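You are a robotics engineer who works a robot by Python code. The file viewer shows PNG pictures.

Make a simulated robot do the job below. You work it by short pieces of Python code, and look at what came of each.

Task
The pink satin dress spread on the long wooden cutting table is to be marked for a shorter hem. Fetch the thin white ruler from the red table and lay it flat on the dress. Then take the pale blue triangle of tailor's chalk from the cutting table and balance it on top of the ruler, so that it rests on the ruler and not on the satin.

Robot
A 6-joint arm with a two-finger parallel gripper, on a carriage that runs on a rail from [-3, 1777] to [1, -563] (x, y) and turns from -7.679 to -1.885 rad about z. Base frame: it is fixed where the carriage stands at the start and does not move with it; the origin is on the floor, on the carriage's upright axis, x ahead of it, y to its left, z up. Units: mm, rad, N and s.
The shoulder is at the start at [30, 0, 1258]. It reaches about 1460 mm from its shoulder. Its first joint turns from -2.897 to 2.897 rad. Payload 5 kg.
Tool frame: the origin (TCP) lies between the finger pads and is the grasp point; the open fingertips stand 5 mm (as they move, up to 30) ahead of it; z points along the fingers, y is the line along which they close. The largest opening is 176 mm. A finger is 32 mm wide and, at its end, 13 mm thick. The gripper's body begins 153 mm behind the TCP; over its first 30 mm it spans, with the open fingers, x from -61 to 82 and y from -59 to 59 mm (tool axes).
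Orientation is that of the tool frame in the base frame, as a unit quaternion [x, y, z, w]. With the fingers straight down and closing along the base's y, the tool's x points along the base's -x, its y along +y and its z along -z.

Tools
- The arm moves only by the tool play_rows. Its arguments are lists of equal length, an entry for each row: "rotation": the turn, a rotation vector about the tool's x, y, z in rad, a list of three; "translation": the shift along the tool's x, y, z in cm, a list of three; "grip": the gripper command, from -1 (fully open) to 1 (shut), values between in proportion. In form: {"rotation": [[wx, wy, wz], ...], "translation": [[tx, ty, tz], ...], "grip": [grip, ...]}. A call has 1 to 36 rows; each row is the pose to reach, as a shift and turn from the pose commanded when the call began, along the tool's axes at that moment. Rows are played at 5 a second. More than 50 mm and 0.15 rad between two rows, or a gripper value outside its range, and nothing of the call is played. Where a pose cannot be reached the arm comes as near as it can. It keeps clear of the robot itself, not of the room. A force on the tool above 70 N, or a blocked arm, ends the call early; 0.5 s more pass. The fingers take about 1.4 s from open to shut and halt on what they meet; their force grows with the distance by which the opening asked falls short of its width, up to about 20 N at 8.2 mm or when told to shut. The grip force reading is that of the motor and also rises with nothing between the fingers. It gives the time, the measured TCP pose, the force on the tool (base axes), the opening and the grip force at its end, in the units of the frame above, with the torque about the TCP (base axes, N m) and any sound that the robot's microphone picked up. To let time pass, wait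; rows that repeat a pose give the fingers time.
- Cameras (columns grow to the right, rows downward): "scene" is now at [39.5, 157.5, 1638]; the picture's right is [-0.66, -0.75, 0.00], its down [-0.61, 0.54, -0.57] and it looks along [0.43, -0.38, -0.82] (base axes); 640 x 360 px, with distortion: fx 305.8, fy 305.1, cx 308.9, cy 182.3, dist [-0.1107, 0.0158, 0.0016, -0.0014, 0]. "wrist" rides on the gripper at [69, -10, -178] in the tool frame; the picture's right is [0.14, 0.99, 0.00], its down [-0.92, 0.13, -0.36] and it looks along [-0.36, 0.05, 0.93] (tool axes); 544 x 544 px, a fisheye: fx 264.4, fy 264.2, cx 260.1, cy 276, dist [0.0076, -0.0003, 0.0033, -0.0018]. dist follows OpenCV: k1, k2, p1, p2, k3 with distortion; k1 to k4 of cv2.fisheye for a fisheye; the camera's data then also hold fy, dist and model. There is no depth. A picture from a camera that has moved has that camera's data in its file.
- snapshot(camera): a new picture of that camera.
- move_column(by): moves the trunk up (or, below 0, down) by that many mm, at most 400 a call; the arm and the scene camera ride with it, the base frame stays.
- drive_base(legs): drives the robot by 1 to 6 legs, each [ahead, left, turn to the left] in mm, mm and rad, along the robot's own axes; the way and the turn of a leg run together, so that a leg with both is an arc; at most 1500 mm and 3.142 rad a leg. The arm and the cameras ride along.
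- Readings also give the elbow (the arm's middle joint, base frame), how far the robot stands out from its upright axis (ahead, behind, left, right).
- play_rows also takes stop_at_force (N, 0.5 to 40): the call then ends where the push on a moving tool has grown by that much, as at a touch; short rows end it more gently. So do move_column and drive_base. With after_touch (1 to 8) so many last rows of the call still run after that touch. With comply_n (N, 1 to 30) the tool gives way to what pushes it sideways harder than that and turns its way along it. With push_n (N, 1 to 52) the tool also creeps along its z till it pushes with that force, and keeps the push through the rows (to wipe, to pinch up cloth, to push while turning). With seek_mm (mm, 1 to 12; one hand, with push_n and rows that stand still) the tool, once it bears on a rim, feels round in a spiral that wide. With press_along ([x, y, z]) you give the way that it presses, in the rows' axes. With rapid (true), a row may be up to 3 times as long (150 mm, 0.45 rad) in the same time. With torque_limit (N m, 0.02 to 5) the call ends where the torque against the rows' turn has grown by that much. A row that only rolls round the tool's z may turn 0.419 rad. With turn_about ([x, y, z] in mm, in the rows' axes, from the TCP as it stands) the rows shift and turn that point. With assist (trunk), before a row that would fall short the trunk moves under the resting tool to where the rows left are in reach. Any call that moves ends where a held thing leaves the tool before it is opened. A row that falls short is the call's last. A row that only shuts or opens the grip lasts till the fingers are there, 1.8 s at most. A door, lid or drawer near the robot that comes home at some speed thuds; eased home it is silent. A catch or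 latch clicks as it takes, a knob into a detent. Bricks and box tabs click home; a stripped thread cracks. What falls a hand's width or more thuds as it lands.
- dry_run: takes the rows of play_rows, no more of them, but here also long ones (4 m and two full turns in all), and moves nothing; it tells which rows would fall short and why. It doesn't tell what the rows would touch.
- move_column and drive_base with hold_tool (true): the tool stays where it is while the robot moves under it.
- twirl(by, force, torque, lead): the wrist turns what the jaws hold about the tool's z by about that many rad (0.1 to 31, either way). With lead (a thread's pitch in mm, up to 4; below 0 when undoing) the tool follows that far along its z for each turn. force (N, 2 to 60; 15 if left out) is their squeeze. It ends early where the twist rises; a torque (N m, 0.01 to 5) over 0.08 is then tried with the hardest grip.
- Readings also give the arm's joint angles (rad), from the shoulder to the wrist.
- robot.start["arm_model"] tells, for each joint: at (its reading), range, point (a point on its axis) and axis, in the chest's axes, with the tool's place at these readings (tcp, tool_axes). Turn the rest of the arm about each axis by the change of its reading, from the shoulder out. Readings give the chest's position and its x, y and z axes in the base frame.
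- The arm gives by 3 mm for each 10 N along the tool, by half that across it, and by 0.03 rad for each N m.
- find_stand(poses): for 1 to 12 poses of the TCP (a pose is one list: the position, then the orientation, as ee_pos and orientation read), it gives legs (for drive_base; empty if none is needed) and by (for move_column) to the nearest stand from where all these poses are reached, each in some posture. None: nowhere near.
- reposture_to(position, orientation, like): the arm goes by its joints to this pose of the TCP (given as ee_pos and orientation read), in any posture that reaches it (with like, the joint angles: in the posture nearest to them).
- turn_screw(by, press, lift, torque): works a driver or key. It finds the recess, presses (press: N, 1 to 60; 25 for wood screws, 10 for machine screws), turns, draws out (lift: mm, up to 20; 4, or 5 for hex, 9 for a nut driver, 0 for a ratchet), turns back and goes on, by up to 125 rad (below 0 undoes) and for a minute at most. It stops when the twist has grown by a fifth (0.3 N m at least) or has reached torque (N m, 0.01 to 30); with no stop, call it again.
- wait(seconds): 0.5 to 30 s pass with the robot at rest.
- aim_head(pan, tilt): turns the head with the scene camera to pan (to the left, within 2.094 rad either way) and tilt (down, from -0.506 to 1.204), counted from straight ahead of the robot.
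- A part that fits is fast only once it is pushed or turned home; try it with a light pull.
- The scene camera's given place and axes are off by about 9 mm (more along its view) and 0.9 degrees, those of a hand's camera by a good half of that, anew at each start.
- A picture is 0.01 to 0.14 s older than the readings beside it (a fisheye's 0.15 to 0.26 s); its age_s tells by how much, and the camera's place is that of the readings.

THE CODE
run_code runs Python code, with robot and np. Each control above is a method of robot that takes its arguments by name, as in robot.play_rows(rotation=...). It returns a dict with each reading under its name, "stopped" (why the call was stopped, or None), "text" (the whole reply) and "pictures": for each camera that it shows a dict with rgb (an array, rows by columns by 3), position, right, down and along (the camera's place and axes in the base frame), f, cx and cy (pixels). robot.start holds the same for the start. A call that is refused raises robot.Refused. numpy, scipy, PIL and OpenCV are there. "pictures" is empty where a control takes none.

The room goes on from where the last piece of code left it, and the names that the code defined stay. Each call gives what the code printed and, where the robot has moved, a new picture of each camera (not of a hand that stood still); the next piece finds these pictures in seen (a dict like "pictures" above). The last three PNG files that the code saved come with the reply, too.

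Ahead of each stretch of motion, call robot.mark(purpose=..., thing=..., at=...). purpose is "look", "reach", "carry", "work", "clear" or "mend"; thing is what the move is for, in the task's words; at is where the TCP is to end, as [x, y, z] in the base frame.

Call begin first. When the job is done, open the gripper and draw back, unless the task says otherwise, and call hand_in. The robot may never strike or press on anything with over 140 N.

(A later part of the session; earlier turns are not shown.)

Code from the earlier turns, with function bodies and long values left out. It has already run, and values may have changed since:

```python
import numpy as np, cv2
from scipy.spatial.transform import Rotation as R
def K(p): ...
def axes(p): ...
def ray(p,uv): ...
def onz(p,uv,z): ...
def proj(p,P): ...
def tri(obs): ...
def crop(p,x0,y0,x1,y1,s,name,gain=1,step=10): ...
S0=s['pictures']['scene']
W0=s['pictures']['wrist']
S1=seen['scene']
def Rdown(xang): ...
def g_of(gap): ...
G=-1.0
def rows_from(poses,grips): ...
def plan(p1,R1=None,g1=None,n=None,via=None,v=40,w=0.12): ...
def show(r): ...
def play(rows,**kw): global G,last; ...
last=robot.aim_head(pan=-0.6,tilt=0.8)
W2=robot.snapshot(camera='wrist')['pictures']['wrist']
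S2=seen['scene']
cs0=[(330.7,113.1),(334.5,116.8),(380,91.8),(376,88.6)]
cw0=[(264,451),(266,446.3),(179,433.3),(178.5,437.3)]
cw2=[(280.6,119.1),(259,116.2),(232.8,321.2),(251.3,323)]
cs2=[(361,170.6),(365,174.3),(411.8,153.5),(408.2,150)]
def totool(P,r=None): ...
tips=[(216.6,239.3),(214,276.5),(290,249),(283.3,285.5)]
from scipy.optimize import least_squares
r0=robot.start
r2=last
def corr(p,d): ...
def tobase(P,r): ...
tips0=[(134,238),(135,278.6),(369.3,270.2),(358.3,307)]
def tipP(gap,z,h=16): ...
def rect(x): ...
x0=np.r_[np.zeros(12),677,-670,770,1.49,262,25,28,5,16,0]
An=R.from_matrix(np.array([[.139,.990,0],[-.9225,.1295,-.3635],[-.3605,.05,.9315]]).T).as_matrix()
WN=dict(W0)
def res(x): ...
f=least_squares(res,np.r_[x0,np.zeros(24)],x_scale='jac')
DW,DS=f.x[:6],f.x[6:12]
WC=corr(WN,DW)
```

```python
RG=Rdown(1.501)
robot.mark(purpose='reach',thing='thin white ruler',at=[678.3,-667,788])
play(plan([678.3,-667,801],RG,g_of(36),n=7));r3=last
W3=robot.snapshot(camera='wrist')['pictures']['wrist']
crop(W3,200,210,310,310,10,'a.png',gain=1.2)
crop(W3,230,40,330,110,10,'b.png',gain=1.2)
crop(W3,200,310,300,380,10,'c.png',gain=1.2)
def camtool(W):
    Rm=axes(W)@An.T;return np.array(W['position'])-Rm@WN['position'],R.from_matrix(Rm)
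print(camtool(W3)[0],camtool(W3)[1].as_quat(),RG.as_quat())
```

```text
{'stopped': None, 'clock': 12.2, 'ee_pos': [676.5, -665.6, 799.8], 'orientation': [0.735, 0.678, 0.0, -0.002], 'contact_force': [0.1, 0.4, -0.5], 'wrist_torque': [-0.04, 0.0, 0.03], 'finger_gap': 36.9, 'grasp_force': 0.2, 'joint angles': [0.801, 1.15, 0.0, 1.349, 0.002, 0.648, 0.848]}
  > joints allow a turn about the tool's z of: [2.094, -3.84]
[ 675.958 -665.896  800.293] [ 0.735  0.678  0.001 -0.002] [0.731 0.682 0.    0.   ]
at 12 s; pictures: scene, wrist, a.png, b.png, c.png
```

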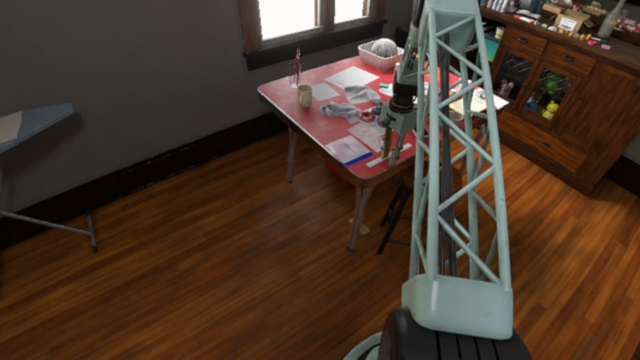

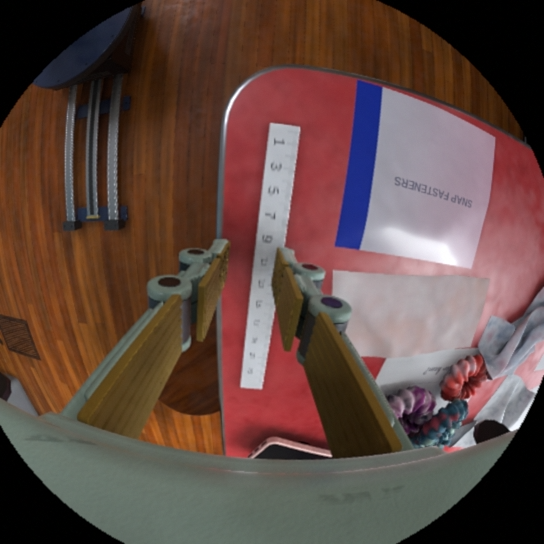

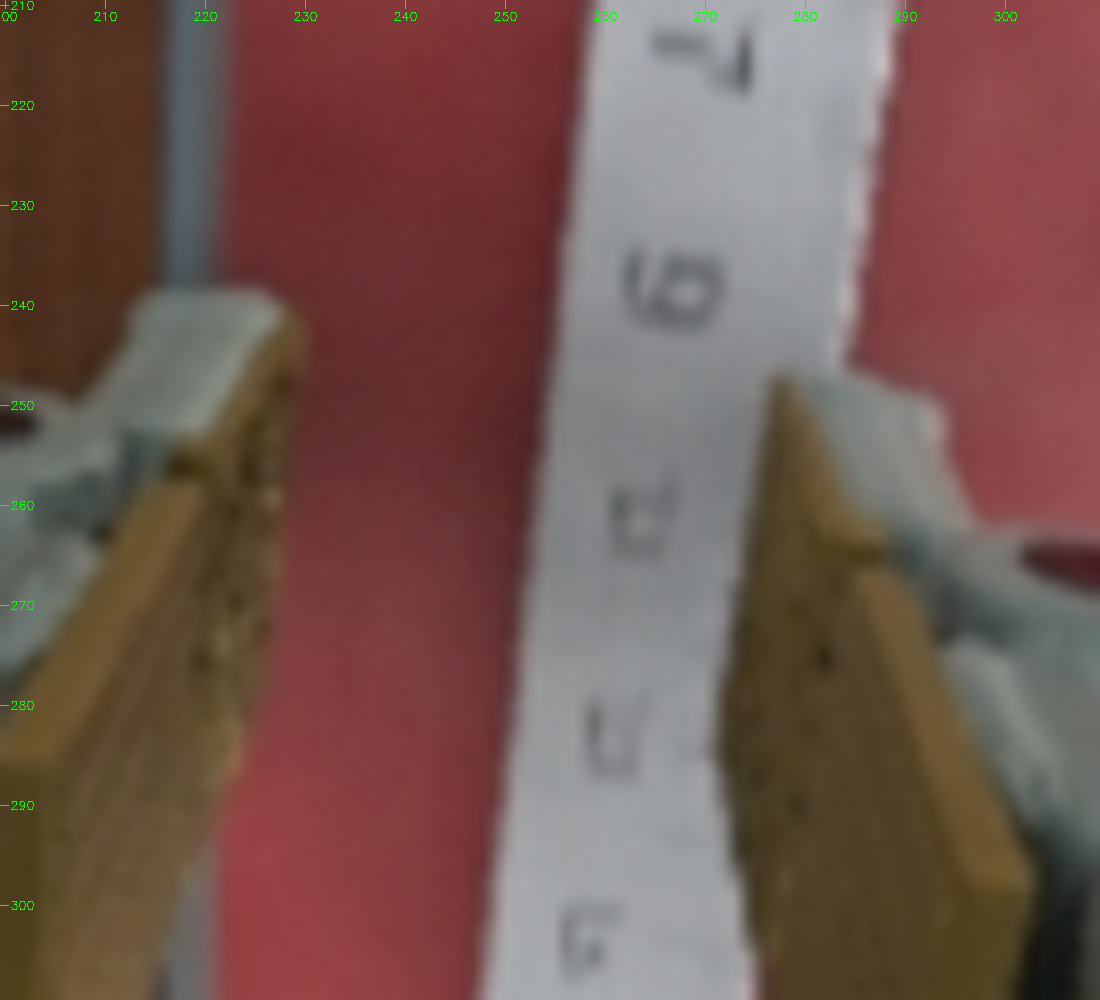

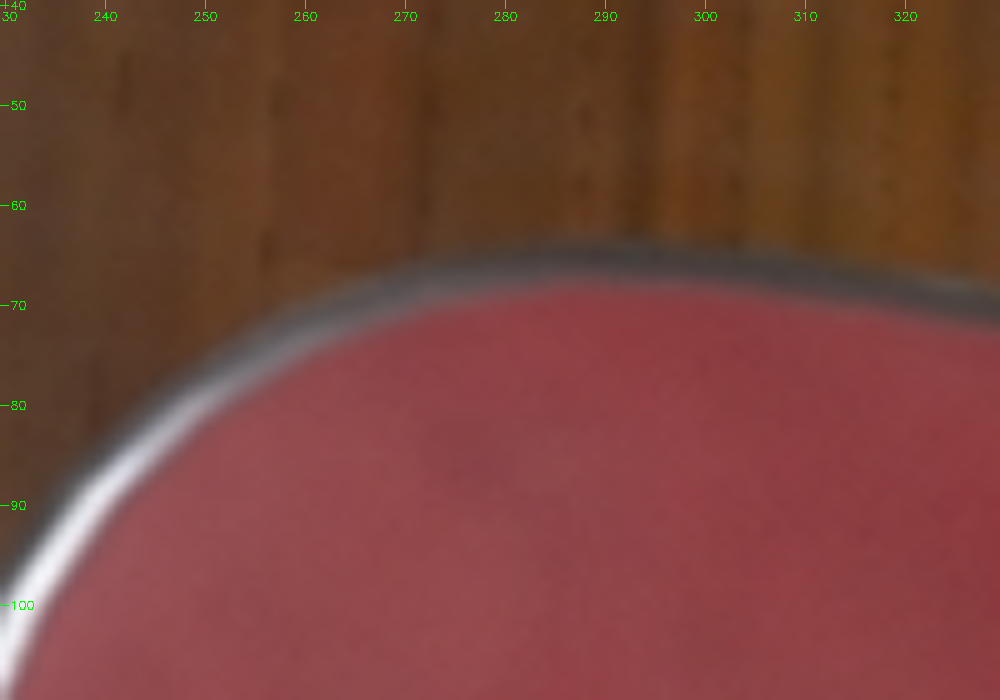

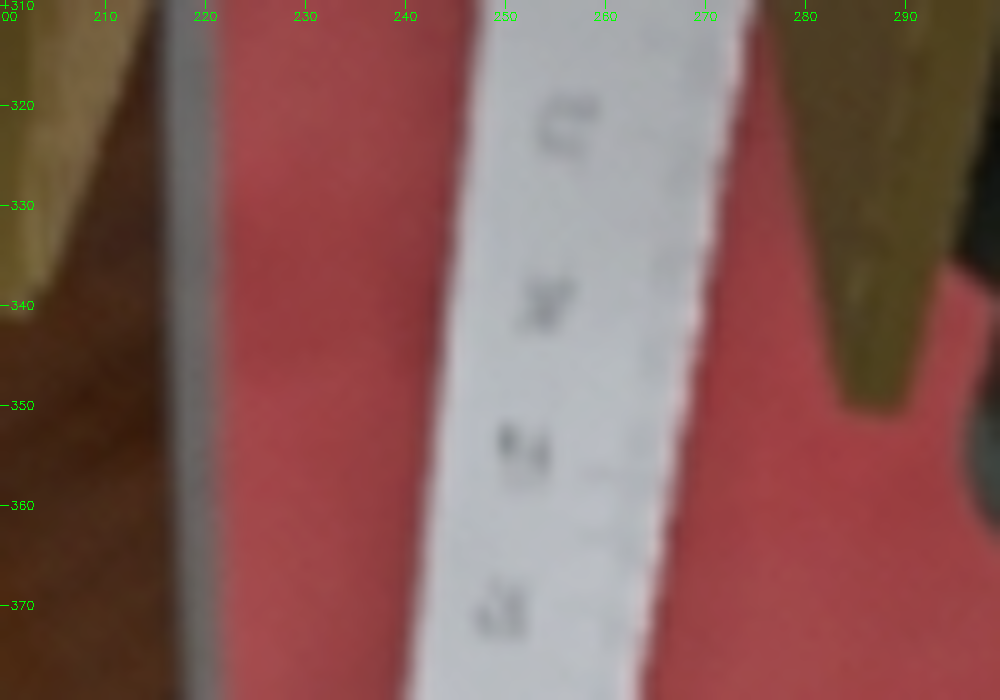

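```python
W3=robot.snapshot(camera='wrist')['pictures']['wrist'];S3=robot.snapshot(camera='scene')['pictures']['scene']
crop(W3,255,110,315,150,14,'a.png')
crop(W3,225,360,285,400,14,'b.png')
crop(S3,345,110,425,185,13,'c.png')
```

```text
at 12 s; pictures: a.png, b.png, c.png
```

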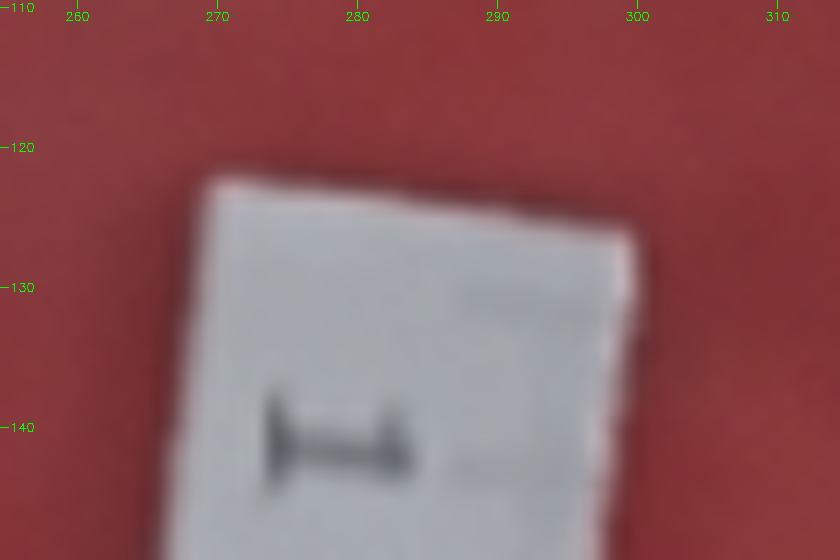

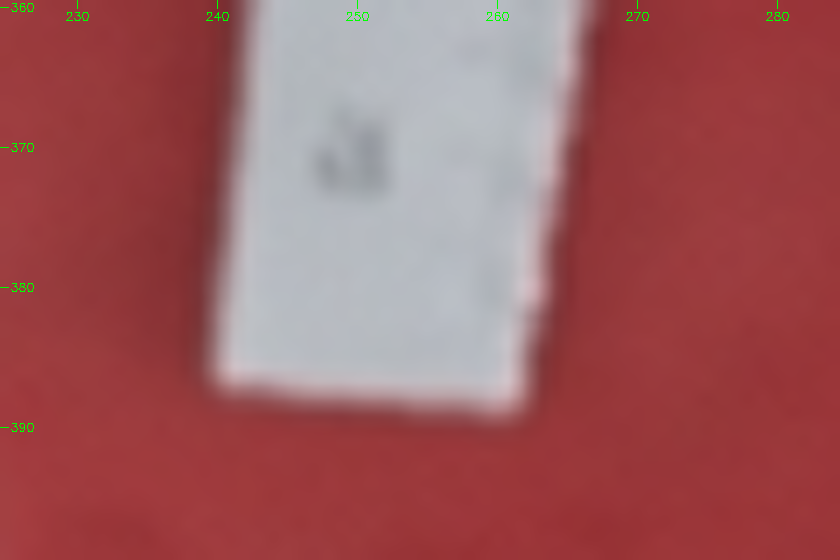

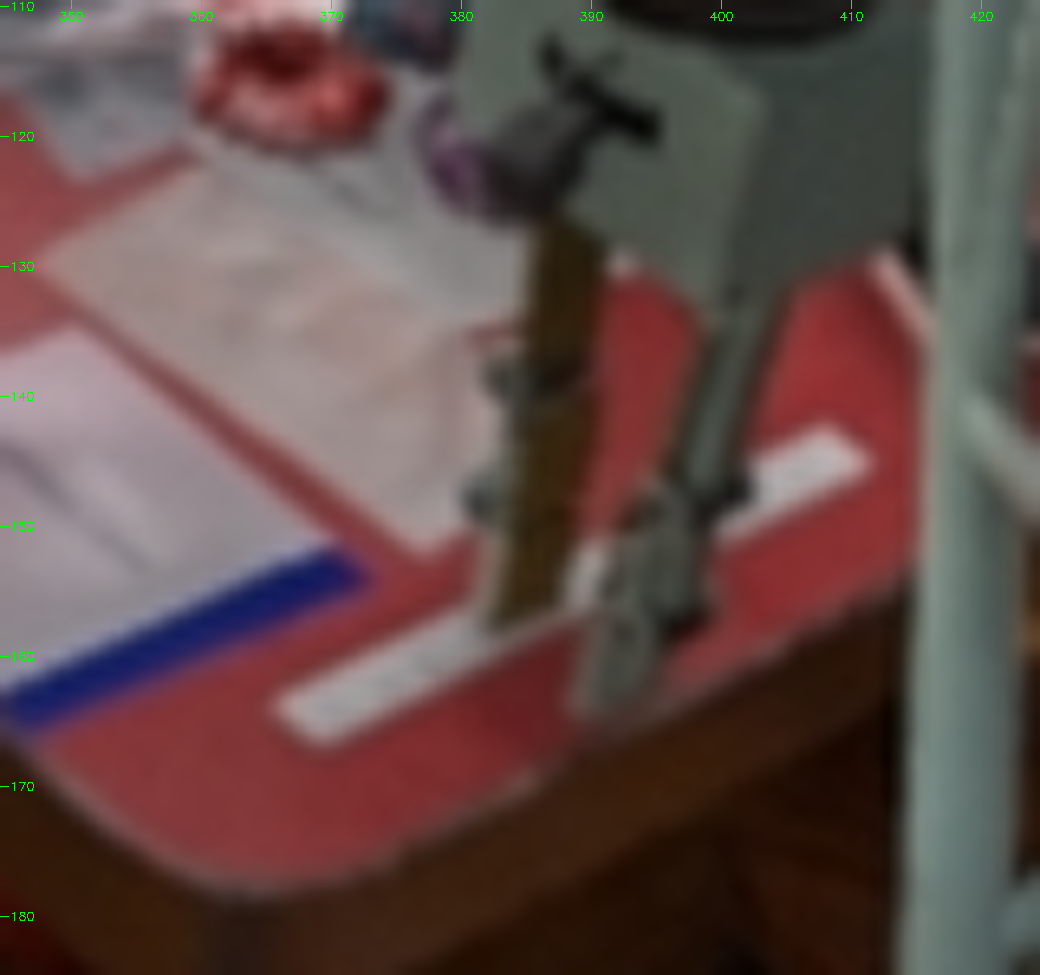

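```python
cw3=[(300.5,126),(269,121.8),(239.3,387.6),(262,389.2)]
cs3=[(365.2,163.7),(369.3,167.2),(411.7,145.2),(408,141.9)]
for z in (38,40,42):
    P=onz(WC,cw3,z);print(P,P.mean(0),np.linalg.norm(P[:2].mean(0)-P[2:].mean(0)))
P=onz(corr(W3,DW),cw3,760);u=P[:2].mean(0)-P[2:].mean(0);print(P.mean(0),np.arctan2(u[1],u[0]))
P=onz(corr(S3,DS),cs3,760);u=P[:2].mean(0)-P[2:].mean(0);print(P.mean(0),np.arctan2(u[1],u[0]))
print(onz(WC,[(230.3,241),(226.5,278),(277,246.8),(271,284)],30))
```

```text
[[ 114.253   22.642   38.   ]
 [ 113.332   -1.899   38.   ]
 [-146.213    5.479   38.   ]
 [-145.093   30.464   38.   ]] [-15.93   14.171  38.   ] 259.55663347219195
[[ 114.707   22.895   40.   ]
 [ 113.777   -1.88    40.   ]
 [-148.236    5.568   40.   ]
 [-147.105   30.791   40.   ]] [-16.714  14.344  40.   ] 262.02446401199734
[[ 115.161   23.147   42.   ]
 [ 114.222   -1.86    42.   ]
 [-150.259    5.658   42.   ]
 [-149.117   31.118   42.   ]] [-17.498  14.516  42.   ] 264.4922945518028
[ 688.884 -683.275  760.   ] 1.5185273267805357
[ 707.99  -709.349  760.   ] 1.5704510204171038
[[ 15.767 -18.534  30.   ]
 [-15.806 -18.336  30.   ]
 [ 16.171  18.603  30.   ]
 [-15.992  18.868  30.   ]]
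at 12 s; pictures: none, as the robot has not moved
```

```python
print(W3['age_s'],S3['age_s'])
last=robot.wait(seconds=0.6);show(last)
W4=robot.snapshot(camera='wrist')['pictures']['wrist'];S4=robot.snapshot(camera='scene')['pictures']['scene']
crop(W4,160,80,400,460,3,'a.png',step=20)
crop(S4,345,110,425,185,13,'c.png')
```

```text
0.236 0.108
{'stopped': None, 'clock': 12.8, 'ee_pos': [676.5, -665.6, 800.2], 'orientation': [0.735, 0.678, 0.0, -0.001], 'contact_force': [0.0, -0.4, -0.1], 'wrist_torque': [-0.01, 0.01, 0.0], 'finger_gap': 36.9, 'grasp_force': 0.0, 'joint angles': [0.801, 1.148, 0.0, 1.349, 0.002, 0.646, 0.848]}
  > mean force: [0.09, 0.01, -0.23]
at 13 s; pictures: scene, wrist, a.png, c.png
```

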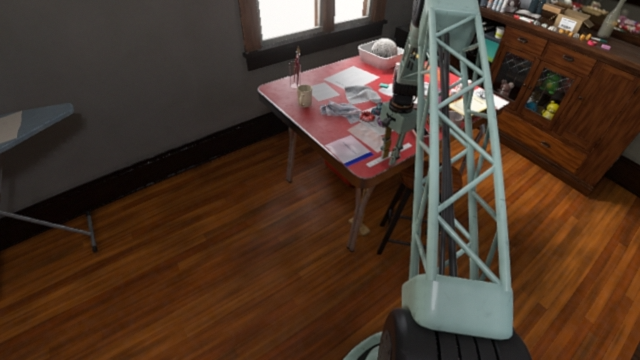

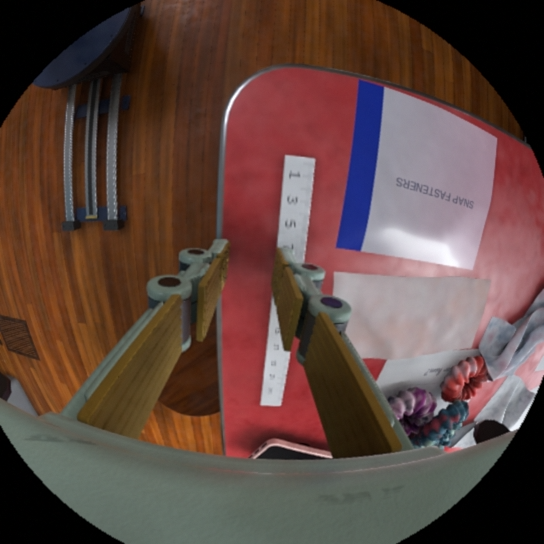

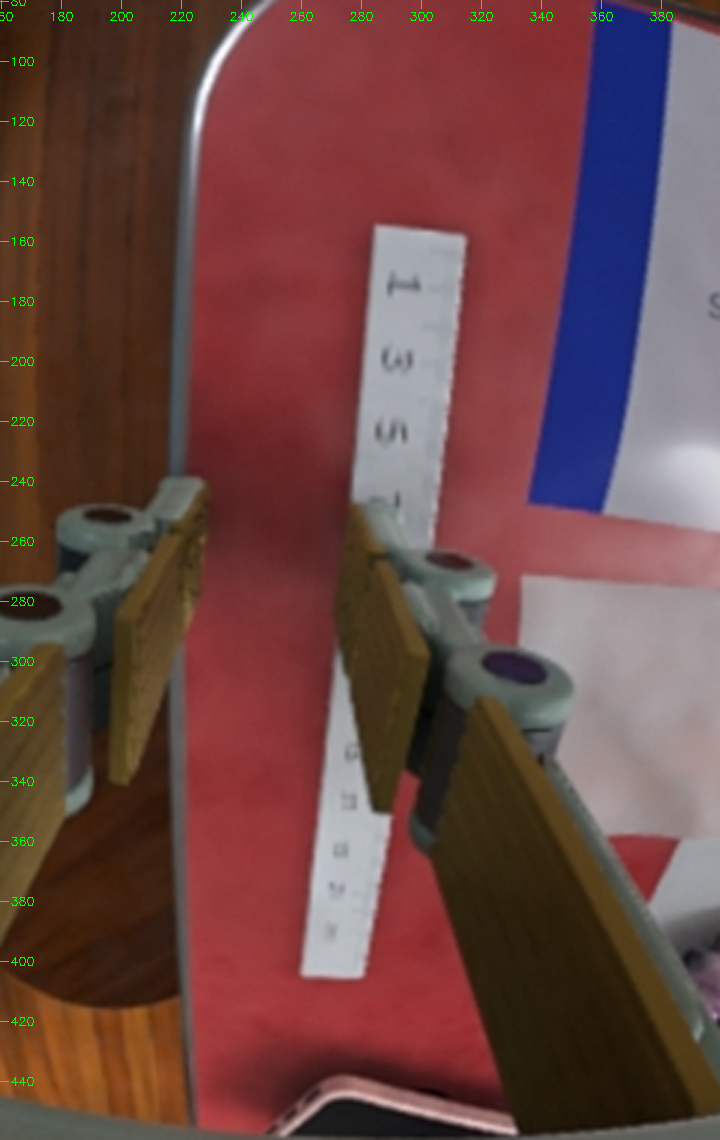

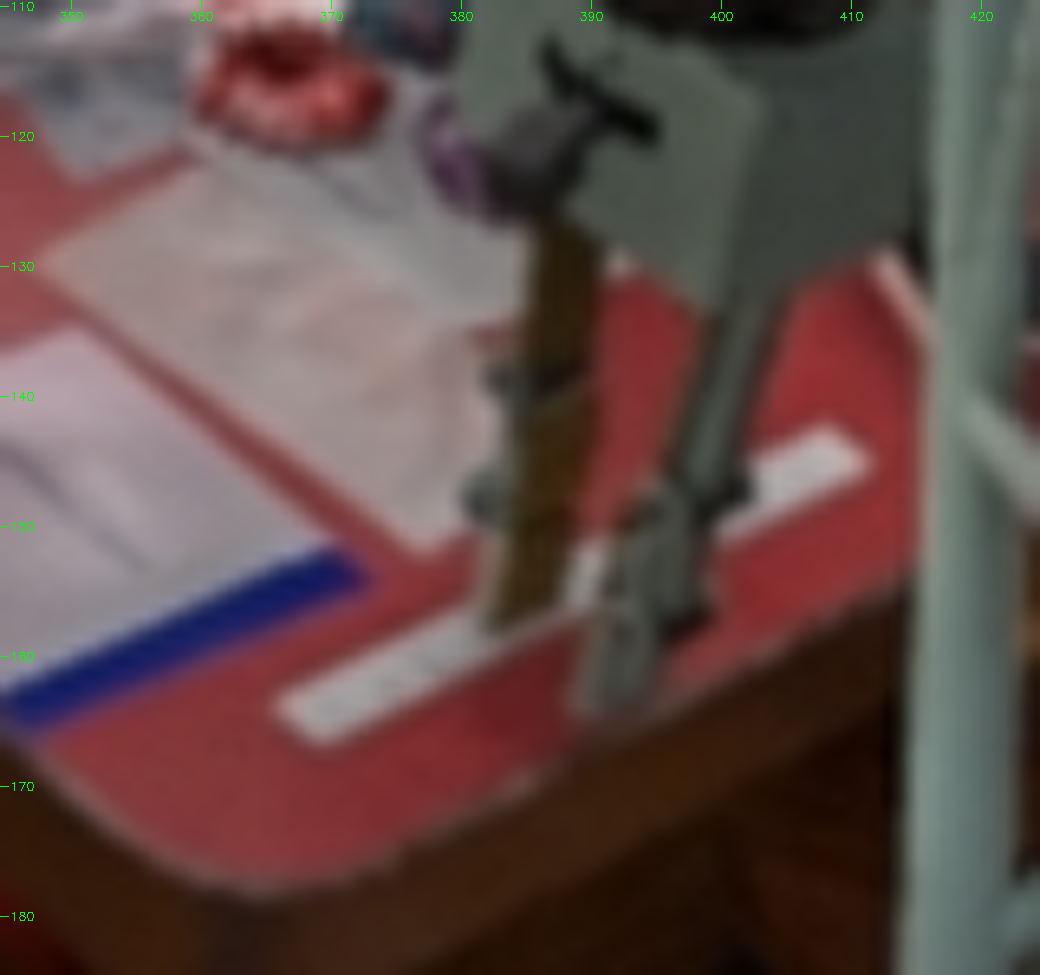

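```python
cw4=[(315.2,158),(284.4,154.3),(259.6,404.7),(280.8,405.5)]
P=onz(WC,cw4,41);u=P[:2].mean(0)-P[2:].mean(0);print(P,P.mean(0),np.linalg.norm(u),np.arctan2(u[1],u[0]))
B=tobase(P,last);u=B[:2].mean(0)-B[2:].mean(0);c=B.mean(0);a=np.arctan2(u[1],u[0]);print(c,a)
RG=Rdown(a)
robot.mark(purpose='mend',thing='thin white ruler',at=[float(c[0]),float(c[1]),799.])
play(plan([c[0],c[1],799],RG,n=5));r5=last
W5=robot.snapshot(camera='wrist')['pictures']['wrist']
crop(W5,160,60,360,400,3,'a.png',step=20)
```

```text
[[  91.079   38.601   41.   ]
 [  89.47    13.892   41.   ]
 [-175.22    32.116   41.   ]
 [-173.829   57.296   41.   ]] [-42.125  35.476  41.   ] 265.44182155804793 -0.06959869133971618
[ 708.412 -710.386  759.091] 1.5597583345317803
{'stopped': None, 'clock': 14.3, 'ee_pos': [709.4, -712.0, 799.7], 'orientation': [0.711, 0.704, 0.0, 0.002], 'contact_force': [0.6, 0.1, 0.3], 'wrist_torque': [0.02, 0.02, 0.04], 'finger_gap': 36.9, 'grasp_force': 0.0, 'joint angles': [0.808, 1.216, 0.0, 1.162, -0.002, 0.761, 0.771]}
  > joints allow a turn about the tool's z of: [2.094, -3.665]
at 14 s; pictures: scene, wrist, a.png
```

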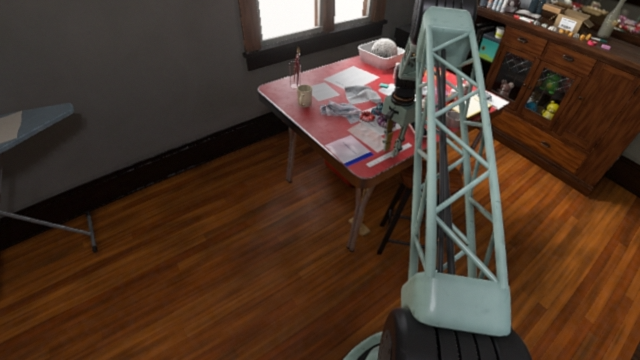

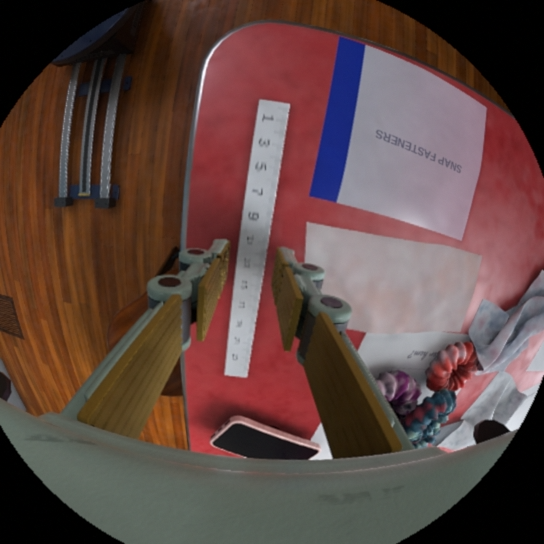

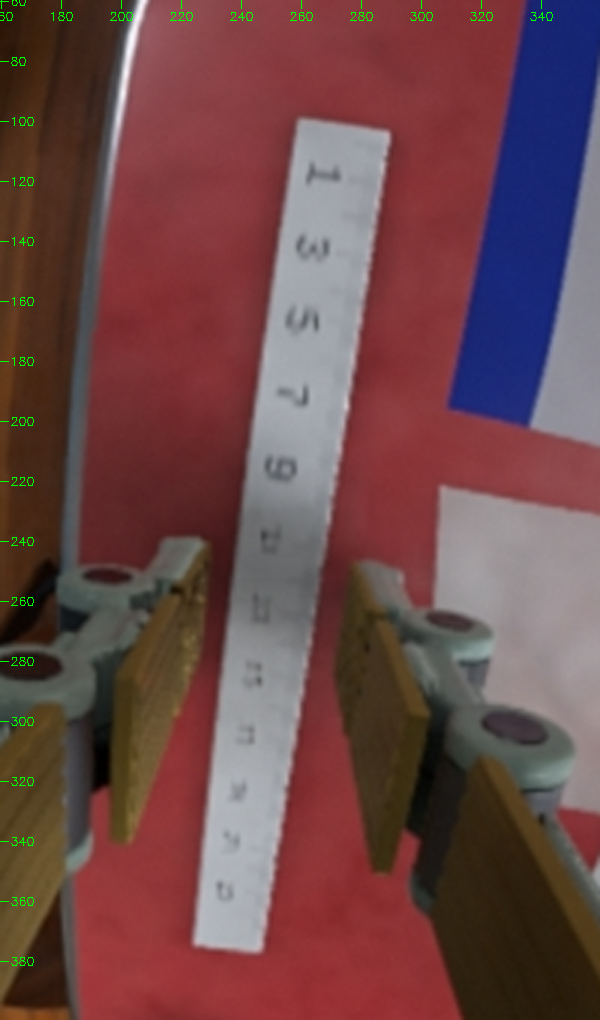

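```python
cw5=[(290,103),(258.5,98.5),(223.7,374.5),(247,377)]
P=onz(WC,cw5,40.5);u=P[:2].mean(0)-P[2:].mean(0);print(P.mean(0),np.linalg.norm(u),np.arctan2(u[1],u[0]))
def rel(ts,gs=None,rs=None):
    n=len(ts);return dict(translation=[(np.array(t,float)/10).tolist() for t in ts],rotation=rs or [[0,0,0]]*n,grip=gs or [G]*n)
robot.mark(purpose='reach',thing='thin white ruler',at=[709,-711,787])
m=P.mean(0)
play(rel([[m[0]*min(1,z/6),m[1]*min(1,z/6),z] for z in (3,6,8,9.5,11,12,13,14,15,16,17,18)]),stop_at_force=3);
```

```text
[ 0.643 -0.371 40.5  ] 263.72420264747956 0.00012497019447551438
{'stopped': "stopped in row 7: the force on the tool changed by as much as was asked; the commanded pose now lies on the row's line, as far along as the tool got", 'clock': 16.1, 'ee_pos': [708.3, -710.3, 789.9], 'orientation': [0.711, 0.704, 0.0, 0.003], 'contact_force': [-0.3, 0.7, 0.3], 'wrist_torque': [-0.02, 0.0, 0.02], 'finger_gap': 36.9, 'grasp_force': 0.1, 'joint angles': [0.808, 1.225, 0.0, 1.166, -0.002, 0.744, 0.773]}
  > joints allow a turn about the tool's z of: [2.094, -3.665]
  > stopped in row 7: the force on the tool changed by as much as was asked; the commanded pose now lies on the row's line, as far along as the tool got
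at 16 s; pictures: scene, wrist
```

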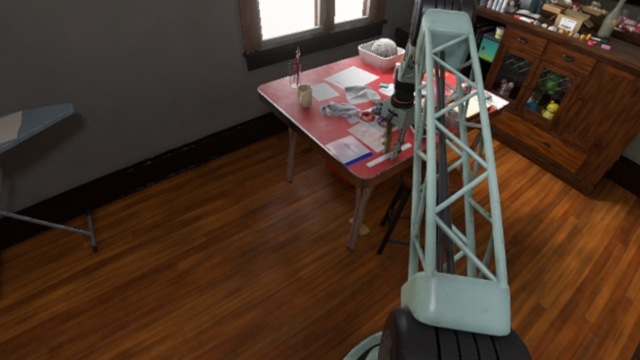

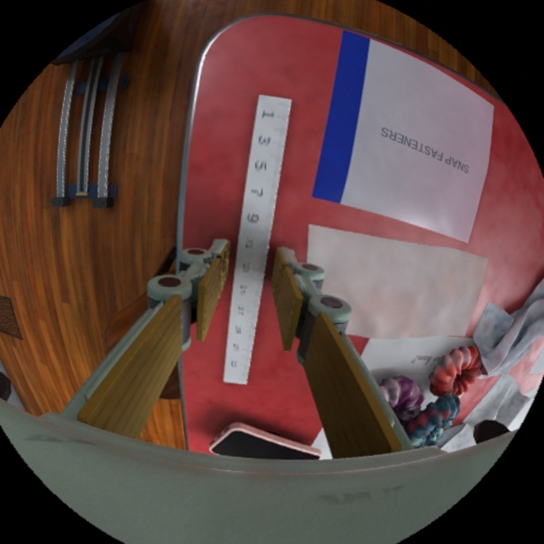

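```python
robot.mark(purpose='reach',thing='thin white ruler',at=[708.3,-710.3,789.5])
play(rel([[0,0,0]]*4,gs=[G,g_of(14),g_of(14),g_of(14)]),push_n=2);r6=last
W6=robot.snapshot(camera='wrist')['pictures']['wrist']
crop(W6,180,210,330,360,7,'a.png',gain=1.3)
```

```text
{'stopped': None, 'clock': 18.3, 'ee_pos': [708.6, -710.6, 789.1], 'orientation': [0.711, 0.704, 0.0, 0.003], 'contact_force': [0.4, -0.4, 0.4], 'wrist_torque': [0.01, 0.01, -0.04], 'finger_gap': 23.9, 'grasp_force': 17.2, 'joint angles': [0.808, 1.225, 0.0, 1.166, -0.002, 0.744, 0.773]}
  > mean force: [-0.26, -0.15, 1.8]
  > joints allow a turn about the tool's z of: [2.094, -3.665]
at 18 s; pictures: scene, wrist, a.png
```

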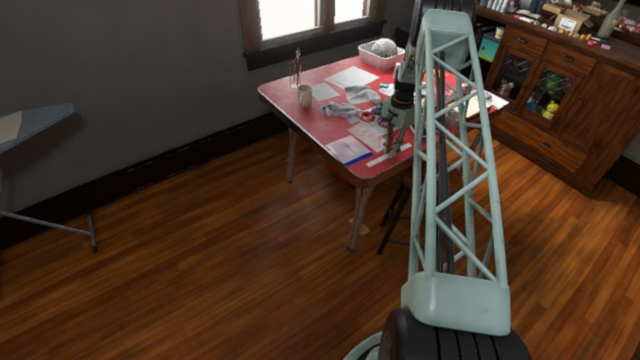

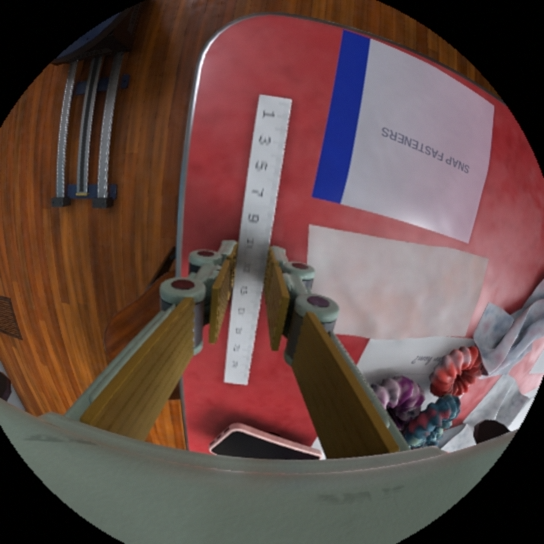

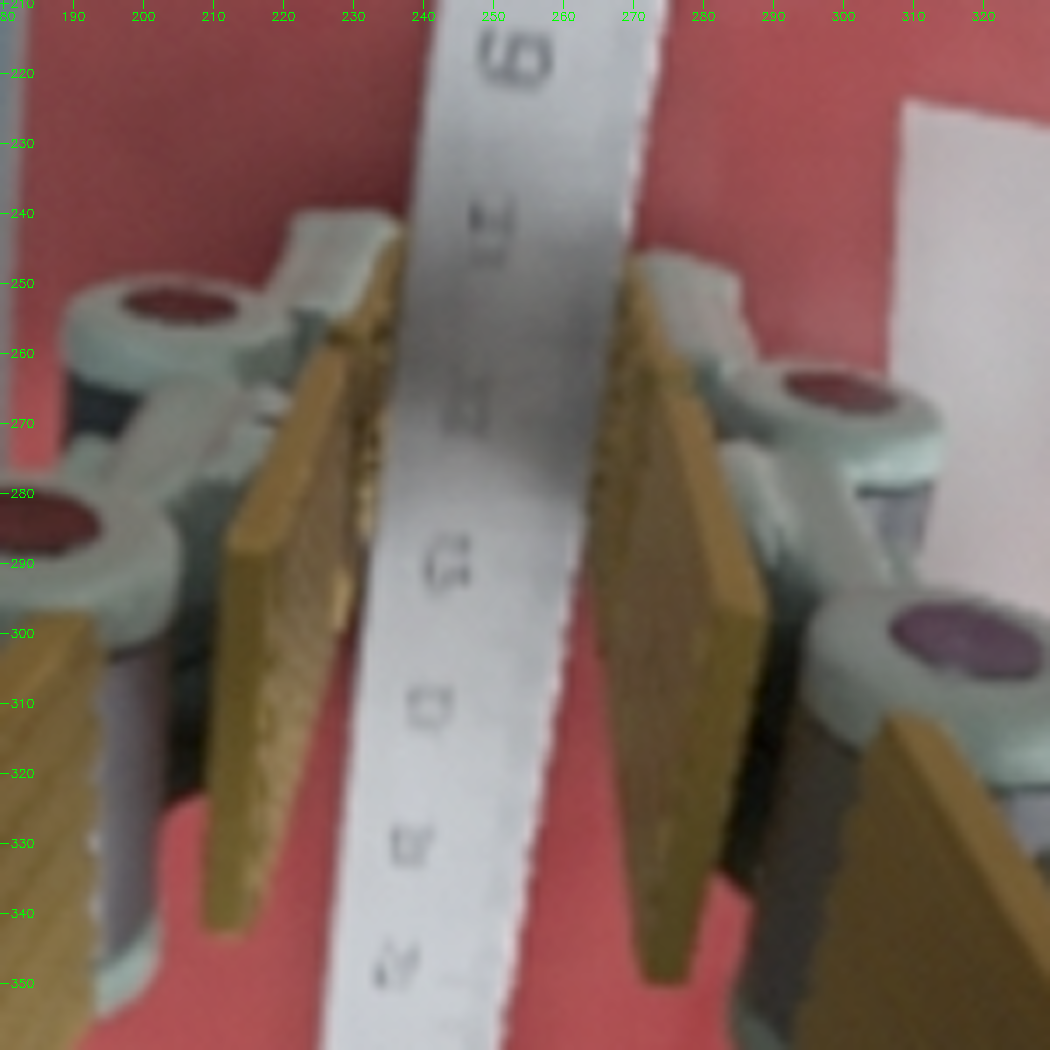

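```python
robot.mark(purpose='carry',thing='thin white ruler',at=[708.6,-705,880])
play(plan([708.6,-705,880],n=7,via=[[708.6,-710.6,850]]));r7=last
W7=robot.snapshot(camera='wrist')['pictures']['wrist']
crop(W7,180,210,330,360,7,'a.png',gain=1.3)
S1c=corr(S1,DS)
print(onz(S1c,[(397,245),(533,294),(343,236),(100,253)],0),onz(S1c,[(560,160),(640,222)],900),onz(corr(S2,DS),[(73,107)],900))
for z in (850,880,900):print(z,onz(S1c,[(356,139),(51,160),(330,97),(298,119),(270,102),(270,140)],z))
print(robot.find_stand(poses=[[-150,2450,930]+Rdown(-np.pi/2).as_quat().tolist(),[171,2500,930]+Rdown(-np.pi/2).as_quat().tolist()])['text'])
```

```text
{'stopped': None, 'clock': 20.1, 'ee_pos': [710.0, -704.5, 880.9], 'orientation': [0.711, 0.704, -0.002, 0.002], 'contact_force': [-0.9, 0.1, 0.1], 'wrist_torque': [-0.04, -0.01, 0.01], 'finger_gap': 23.9, 'grasp_force': 17.4, 'joint angles': [0.801, 1.119, 0.0, 1.206, -0.005, 0.813, 0.782]}
  > joints allow a turn about the tool's z of: [2.094, -3.665]
[[  868.847  1978.974    -0.   ]
 [ 1645.84   1369.729     0.   ]
 [  468.238  2137.924     0.   ]
 [-1474.796  2141.1       0.   ]] [[1635.966 1623.228  900.   ]
 [1555.656 1045.756  900.   ]] [[1751.996  432.589  900.   ]]
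850 [[  510.538  2136.478   850.   ]
 [-1479.395  2112.8     850.   ]
 [  507.942  3125.569   850.   ]
 [  159.588  2564.731   850.   ]
 [  -54.8    3042.873   850.   ]
 [  -56.603  2191.394   850.   ]]
880 [[  491.774  2070.133   880.   ]
 [-1425.617  2047.318   880.   ]
 [  489.274  3023.167   880.   ]
 [  153.618  2482.774   880.   ]
 [  -52.954  2943.486   880.   ]
 [  -54.692  2123.046   880.   ]]
900 [[  479.265  2025.903   900.   ]
 [-1389.764  2003.664   900.   ]
 [  476.828  2954.899   900.   ]
 [  149.638  2428.136   900.   ]
 [  -51.724  2877.227   900.   ]
 [  -53.417  2077.482   900.   ]]
legs: None
by: None
at 20 s; pictures: scene, wrist, a.png
```

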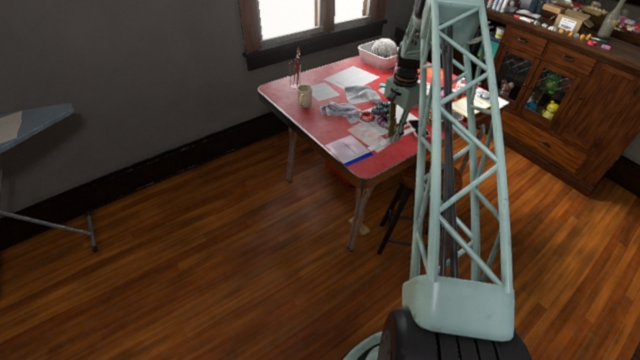

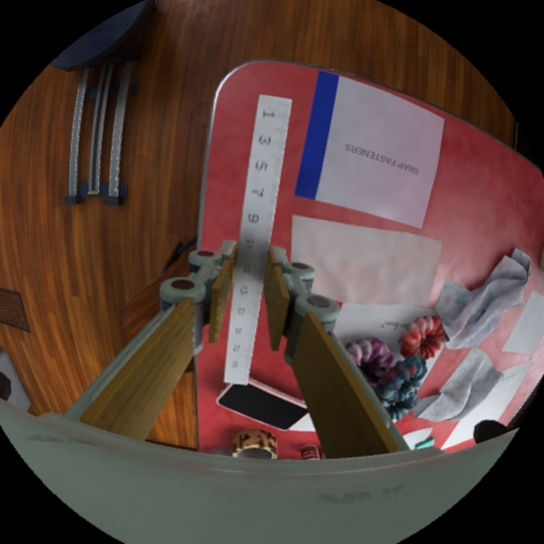

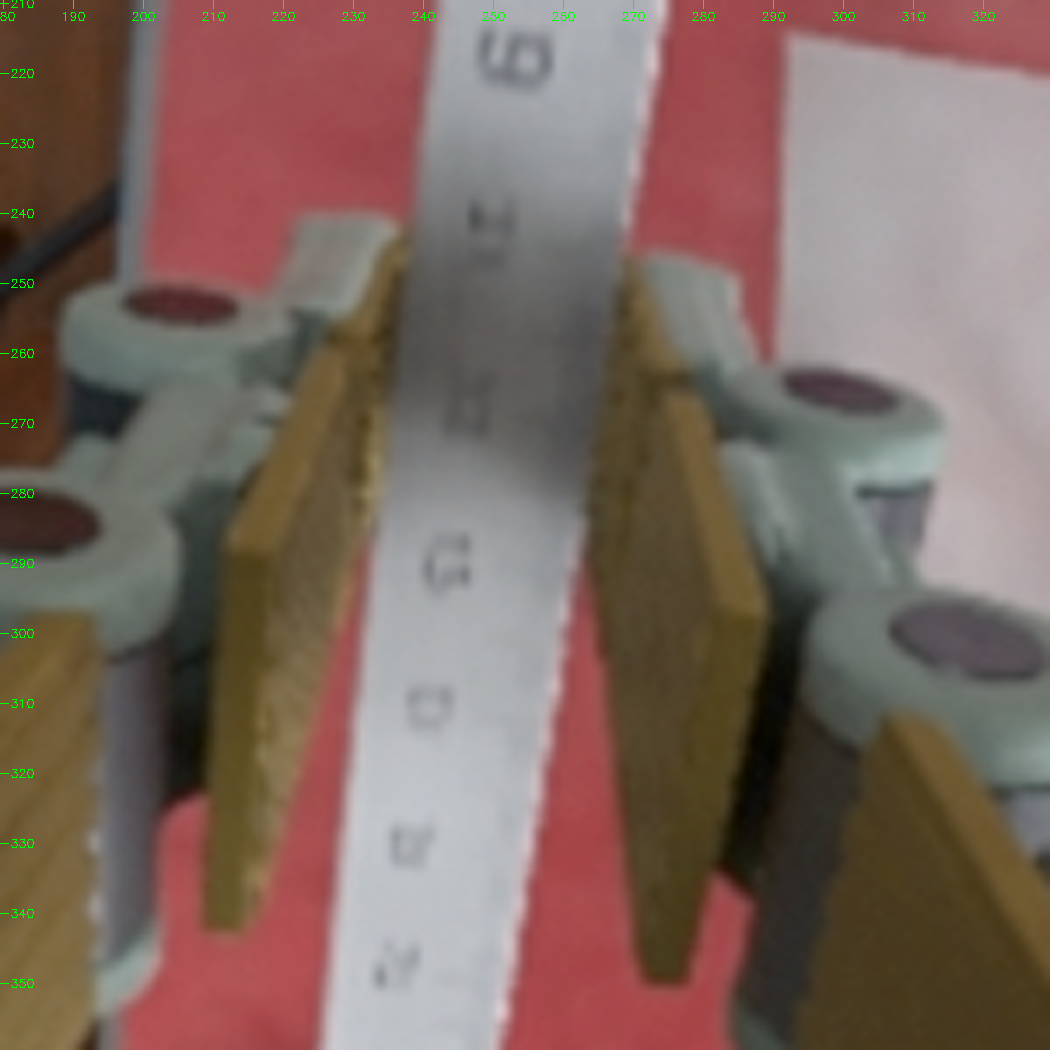

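```python
robot.mark(purpose='carry',thing='thin white ruler',at=[800,150,1060])
rows=plan([800,150,1060],Rdown(np.pi),via=[[740,-560,1060]],n=32)
print(robot.dry_run(**rows)['text'])
play(rows)
if not last['stopped'] and last['finger_gap']>21:
    robot.mark(purpose='carry',thing='thin white ruler',at=[-150,2400,1060])
    last=robot.drive_base(legs=[[0,800,np.pi/2],[800,0,0]]);print(last['text'])
```

```text
every row is in reach
{'stopped': None, 'clock': 26.8, 'ee_pos': [794.2, 150.4, 1058.7], 'orientation': [0.0, 1.0, 0.001, 0.001], 'contact_force': [-0.6, 0.1, -0.8], 'wrist_torque': [0.0, 0.0, -0.06], 'finger_gap': 23.9, 'grasp_force': 17.1, 'joint angles': [-0.194, 0.689, 0.0, 1.775, 0.002, 0.674, 0.192]}
  > joints allow a turn about the tool's z of: [2.793, -3.142]
clock: 35.6
ee_pos: [-153.0, 2097.7, 1058.9]
orientation: [0.71, -0.704, -0.002, 0.001]
contact_force: [-0.8, 0.5, -0.9]
wrist_torque: [0.04, -0.02, -0.02]
finger_gap: 23.9
grasp_force: 17.1
joint angles: [-0.192, 0.689, 0.0, 1.775, 0.003, 0.675, 0.182]
elbow: [-87.9, 1774.8, 1729.3]
trunk travel left (down, up): [-225.0, 125.0]
robot x, y, heading: [2.1, 1305.0, 1.569]
stands out: [858.0, 2097.0, 349.0, 247.0]
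chest position: [-3.1, 1304.2, 1258.3]
chest axes: [[-0.0006, 1.0, -0.0001], [-1.0, -0.0006, 0.0], [0.0, 0.0001, 1.0]]
head pan, tilt: [-0.599, 0.799]
cut short: leg 1
at 36 s; pictures: scene, wrist
```

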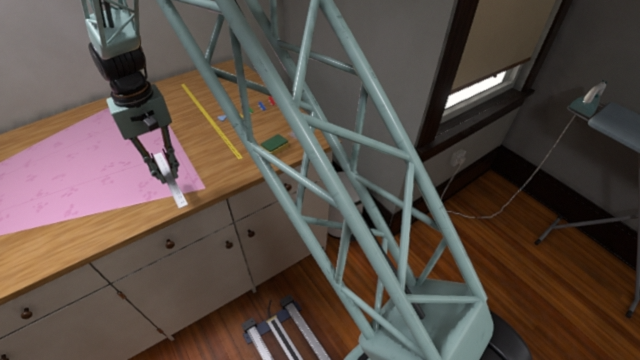

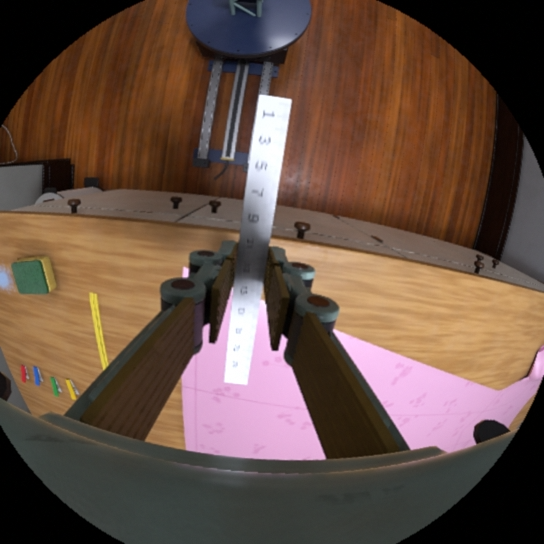

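```python
r8=last;W8=seen['wrist'];S8=seen['scene']
crop(S8,160,70,300,200,8,'a.png')
crop(W8,0,240,200,410,6,'b.png')
for nm,s1,s8,w8 in [('tape near',(294.3,135.3),(240,158),(93,293)),('hem corner',(269.3,140.3),(205,188.5),(183,266))]:
    print(nm,tri([(corr(S8,DS),s8),(corr(W8,DW),w8)]),tri([(S1c,s1),(corr(W8,DW),w8)]))
```

```text
tape near (array([ 110.504, 2244.507,  865.238]), [0.37139534934410373, 0.37251934614477994]) (array([ 111.98 , 2247.631,  854.14 ]), [5.031567709412196, 5.031698399538707])
hem corner (array([ -59.367, 2170.632,  863.915]), [2.0590691375613828, 2.05882708690698]) (array([ -58.292, 2173.177,  857.109]), [2.6441436296155074, 2.6440626519386337])
at 36 s; pictures: a.png, b.png
```

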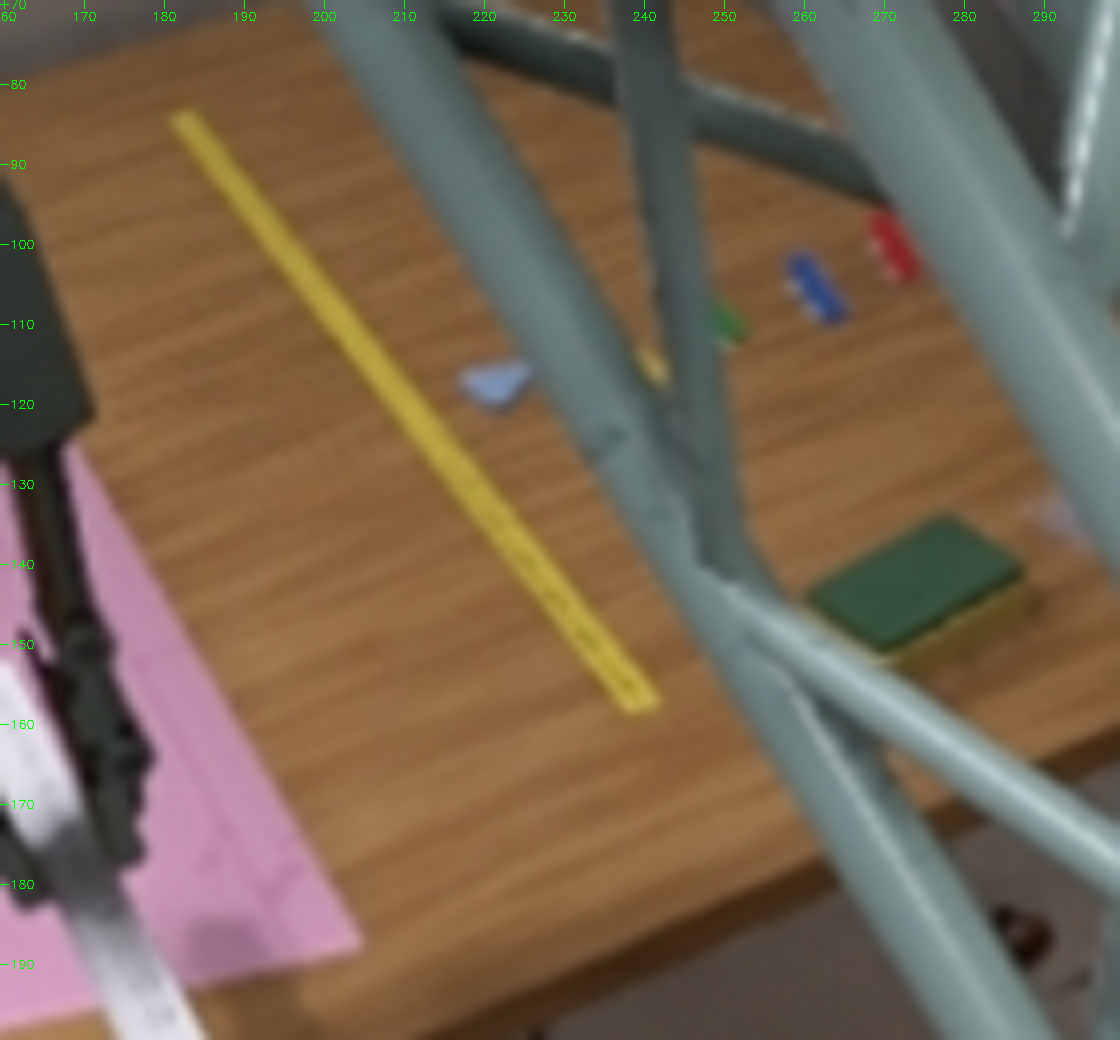

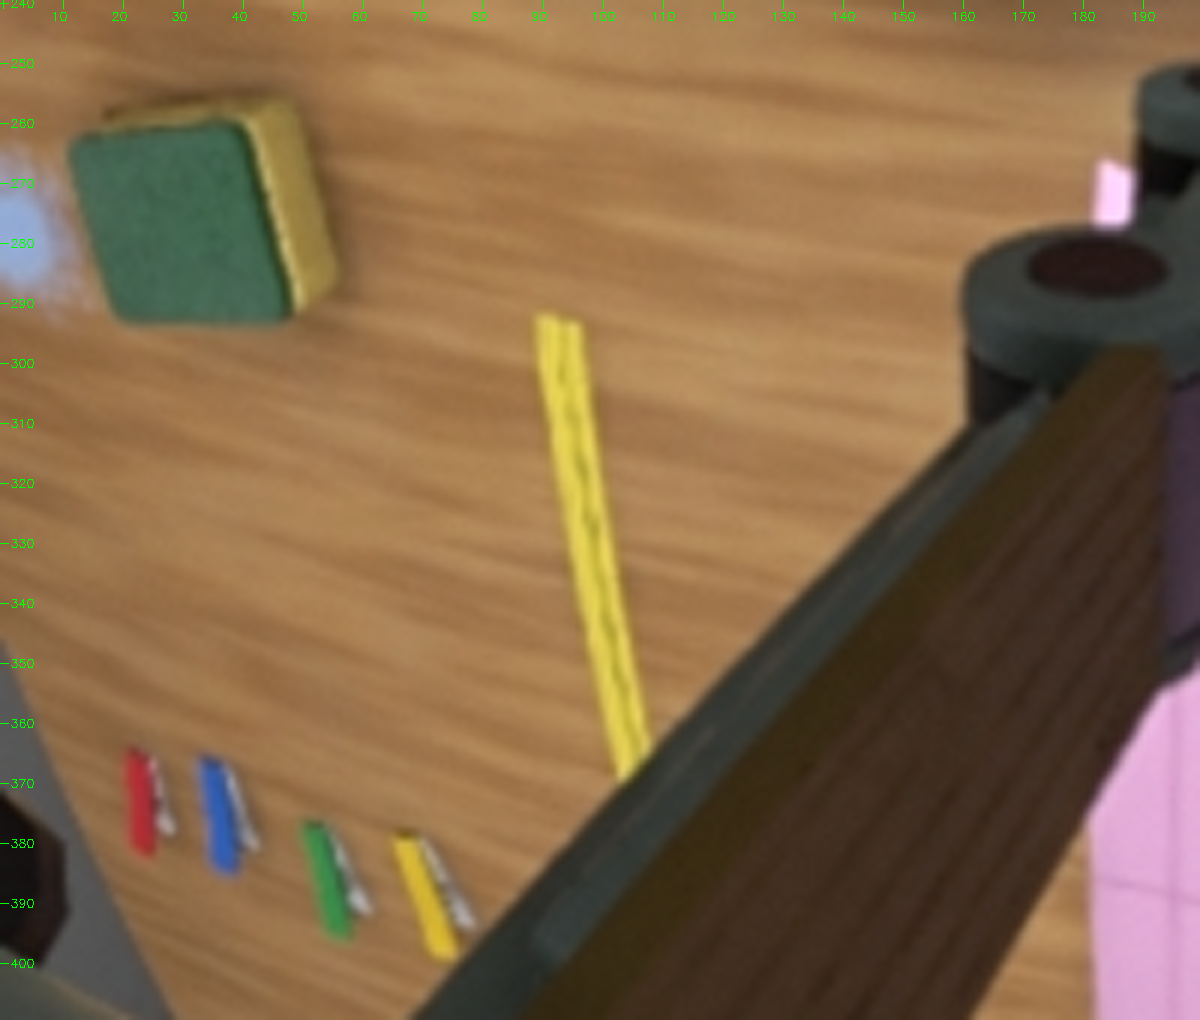

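```python
robot.mark(purpose='carry',thing='thin white ruler',at=[-153,2448,1059])
last=robot.drive_base(legs=[[350,0,0]]);print(last['text']);r9=last
W9=robot.snapshot(camera='wrist')['pictures']['wrist'];S9=robot.snapshot(camera='scene')['pictures']['scene']
crop(W9,0,0,544,470,2,'a.png',gain=.7,step=50)
u,v=proj(corr(W9,DW),[157,2530,865])[0].astype(int)
crop(W9,u-35,v-35,u+35,v+35,14,'b.png')
```

```text
clock: 38.1
ee_pos: [-155.1, 2447.4, 1058.9]
orientation: [0.711, -0.703, -0.002, 0.0]
contact_force: [-0.3, -0.3, -0.6]
wrist_torque: [0.02, 0.03, 0.0]
finger_gap: 23.9
grasp_force: 17.4
joint angles: [-0.194, 0.689, 0.0, 1.777, 0.003, 0.674, 0.182]
elbow: [-87.5, 2121.1, 1732.9]
trunk travel left (down, up): [-225.0, 125.0]
robot x, y, heading: [-5.0, 1656.7, 1.576]
stands out: [857.0, 2447.0, 349.0, 247.0]
chest position: [-3.9, 1652.8, 1257.6]
chest axes: [[-0.0031, 1.0, 0.0], [-1.0, -0.0031, 0.0], [0.0, 0.0, 1.0]]
head pan, tilt: [-0.6, 0.799]
at 38 s; pictures: scene, wrist, a.png, b.png
```

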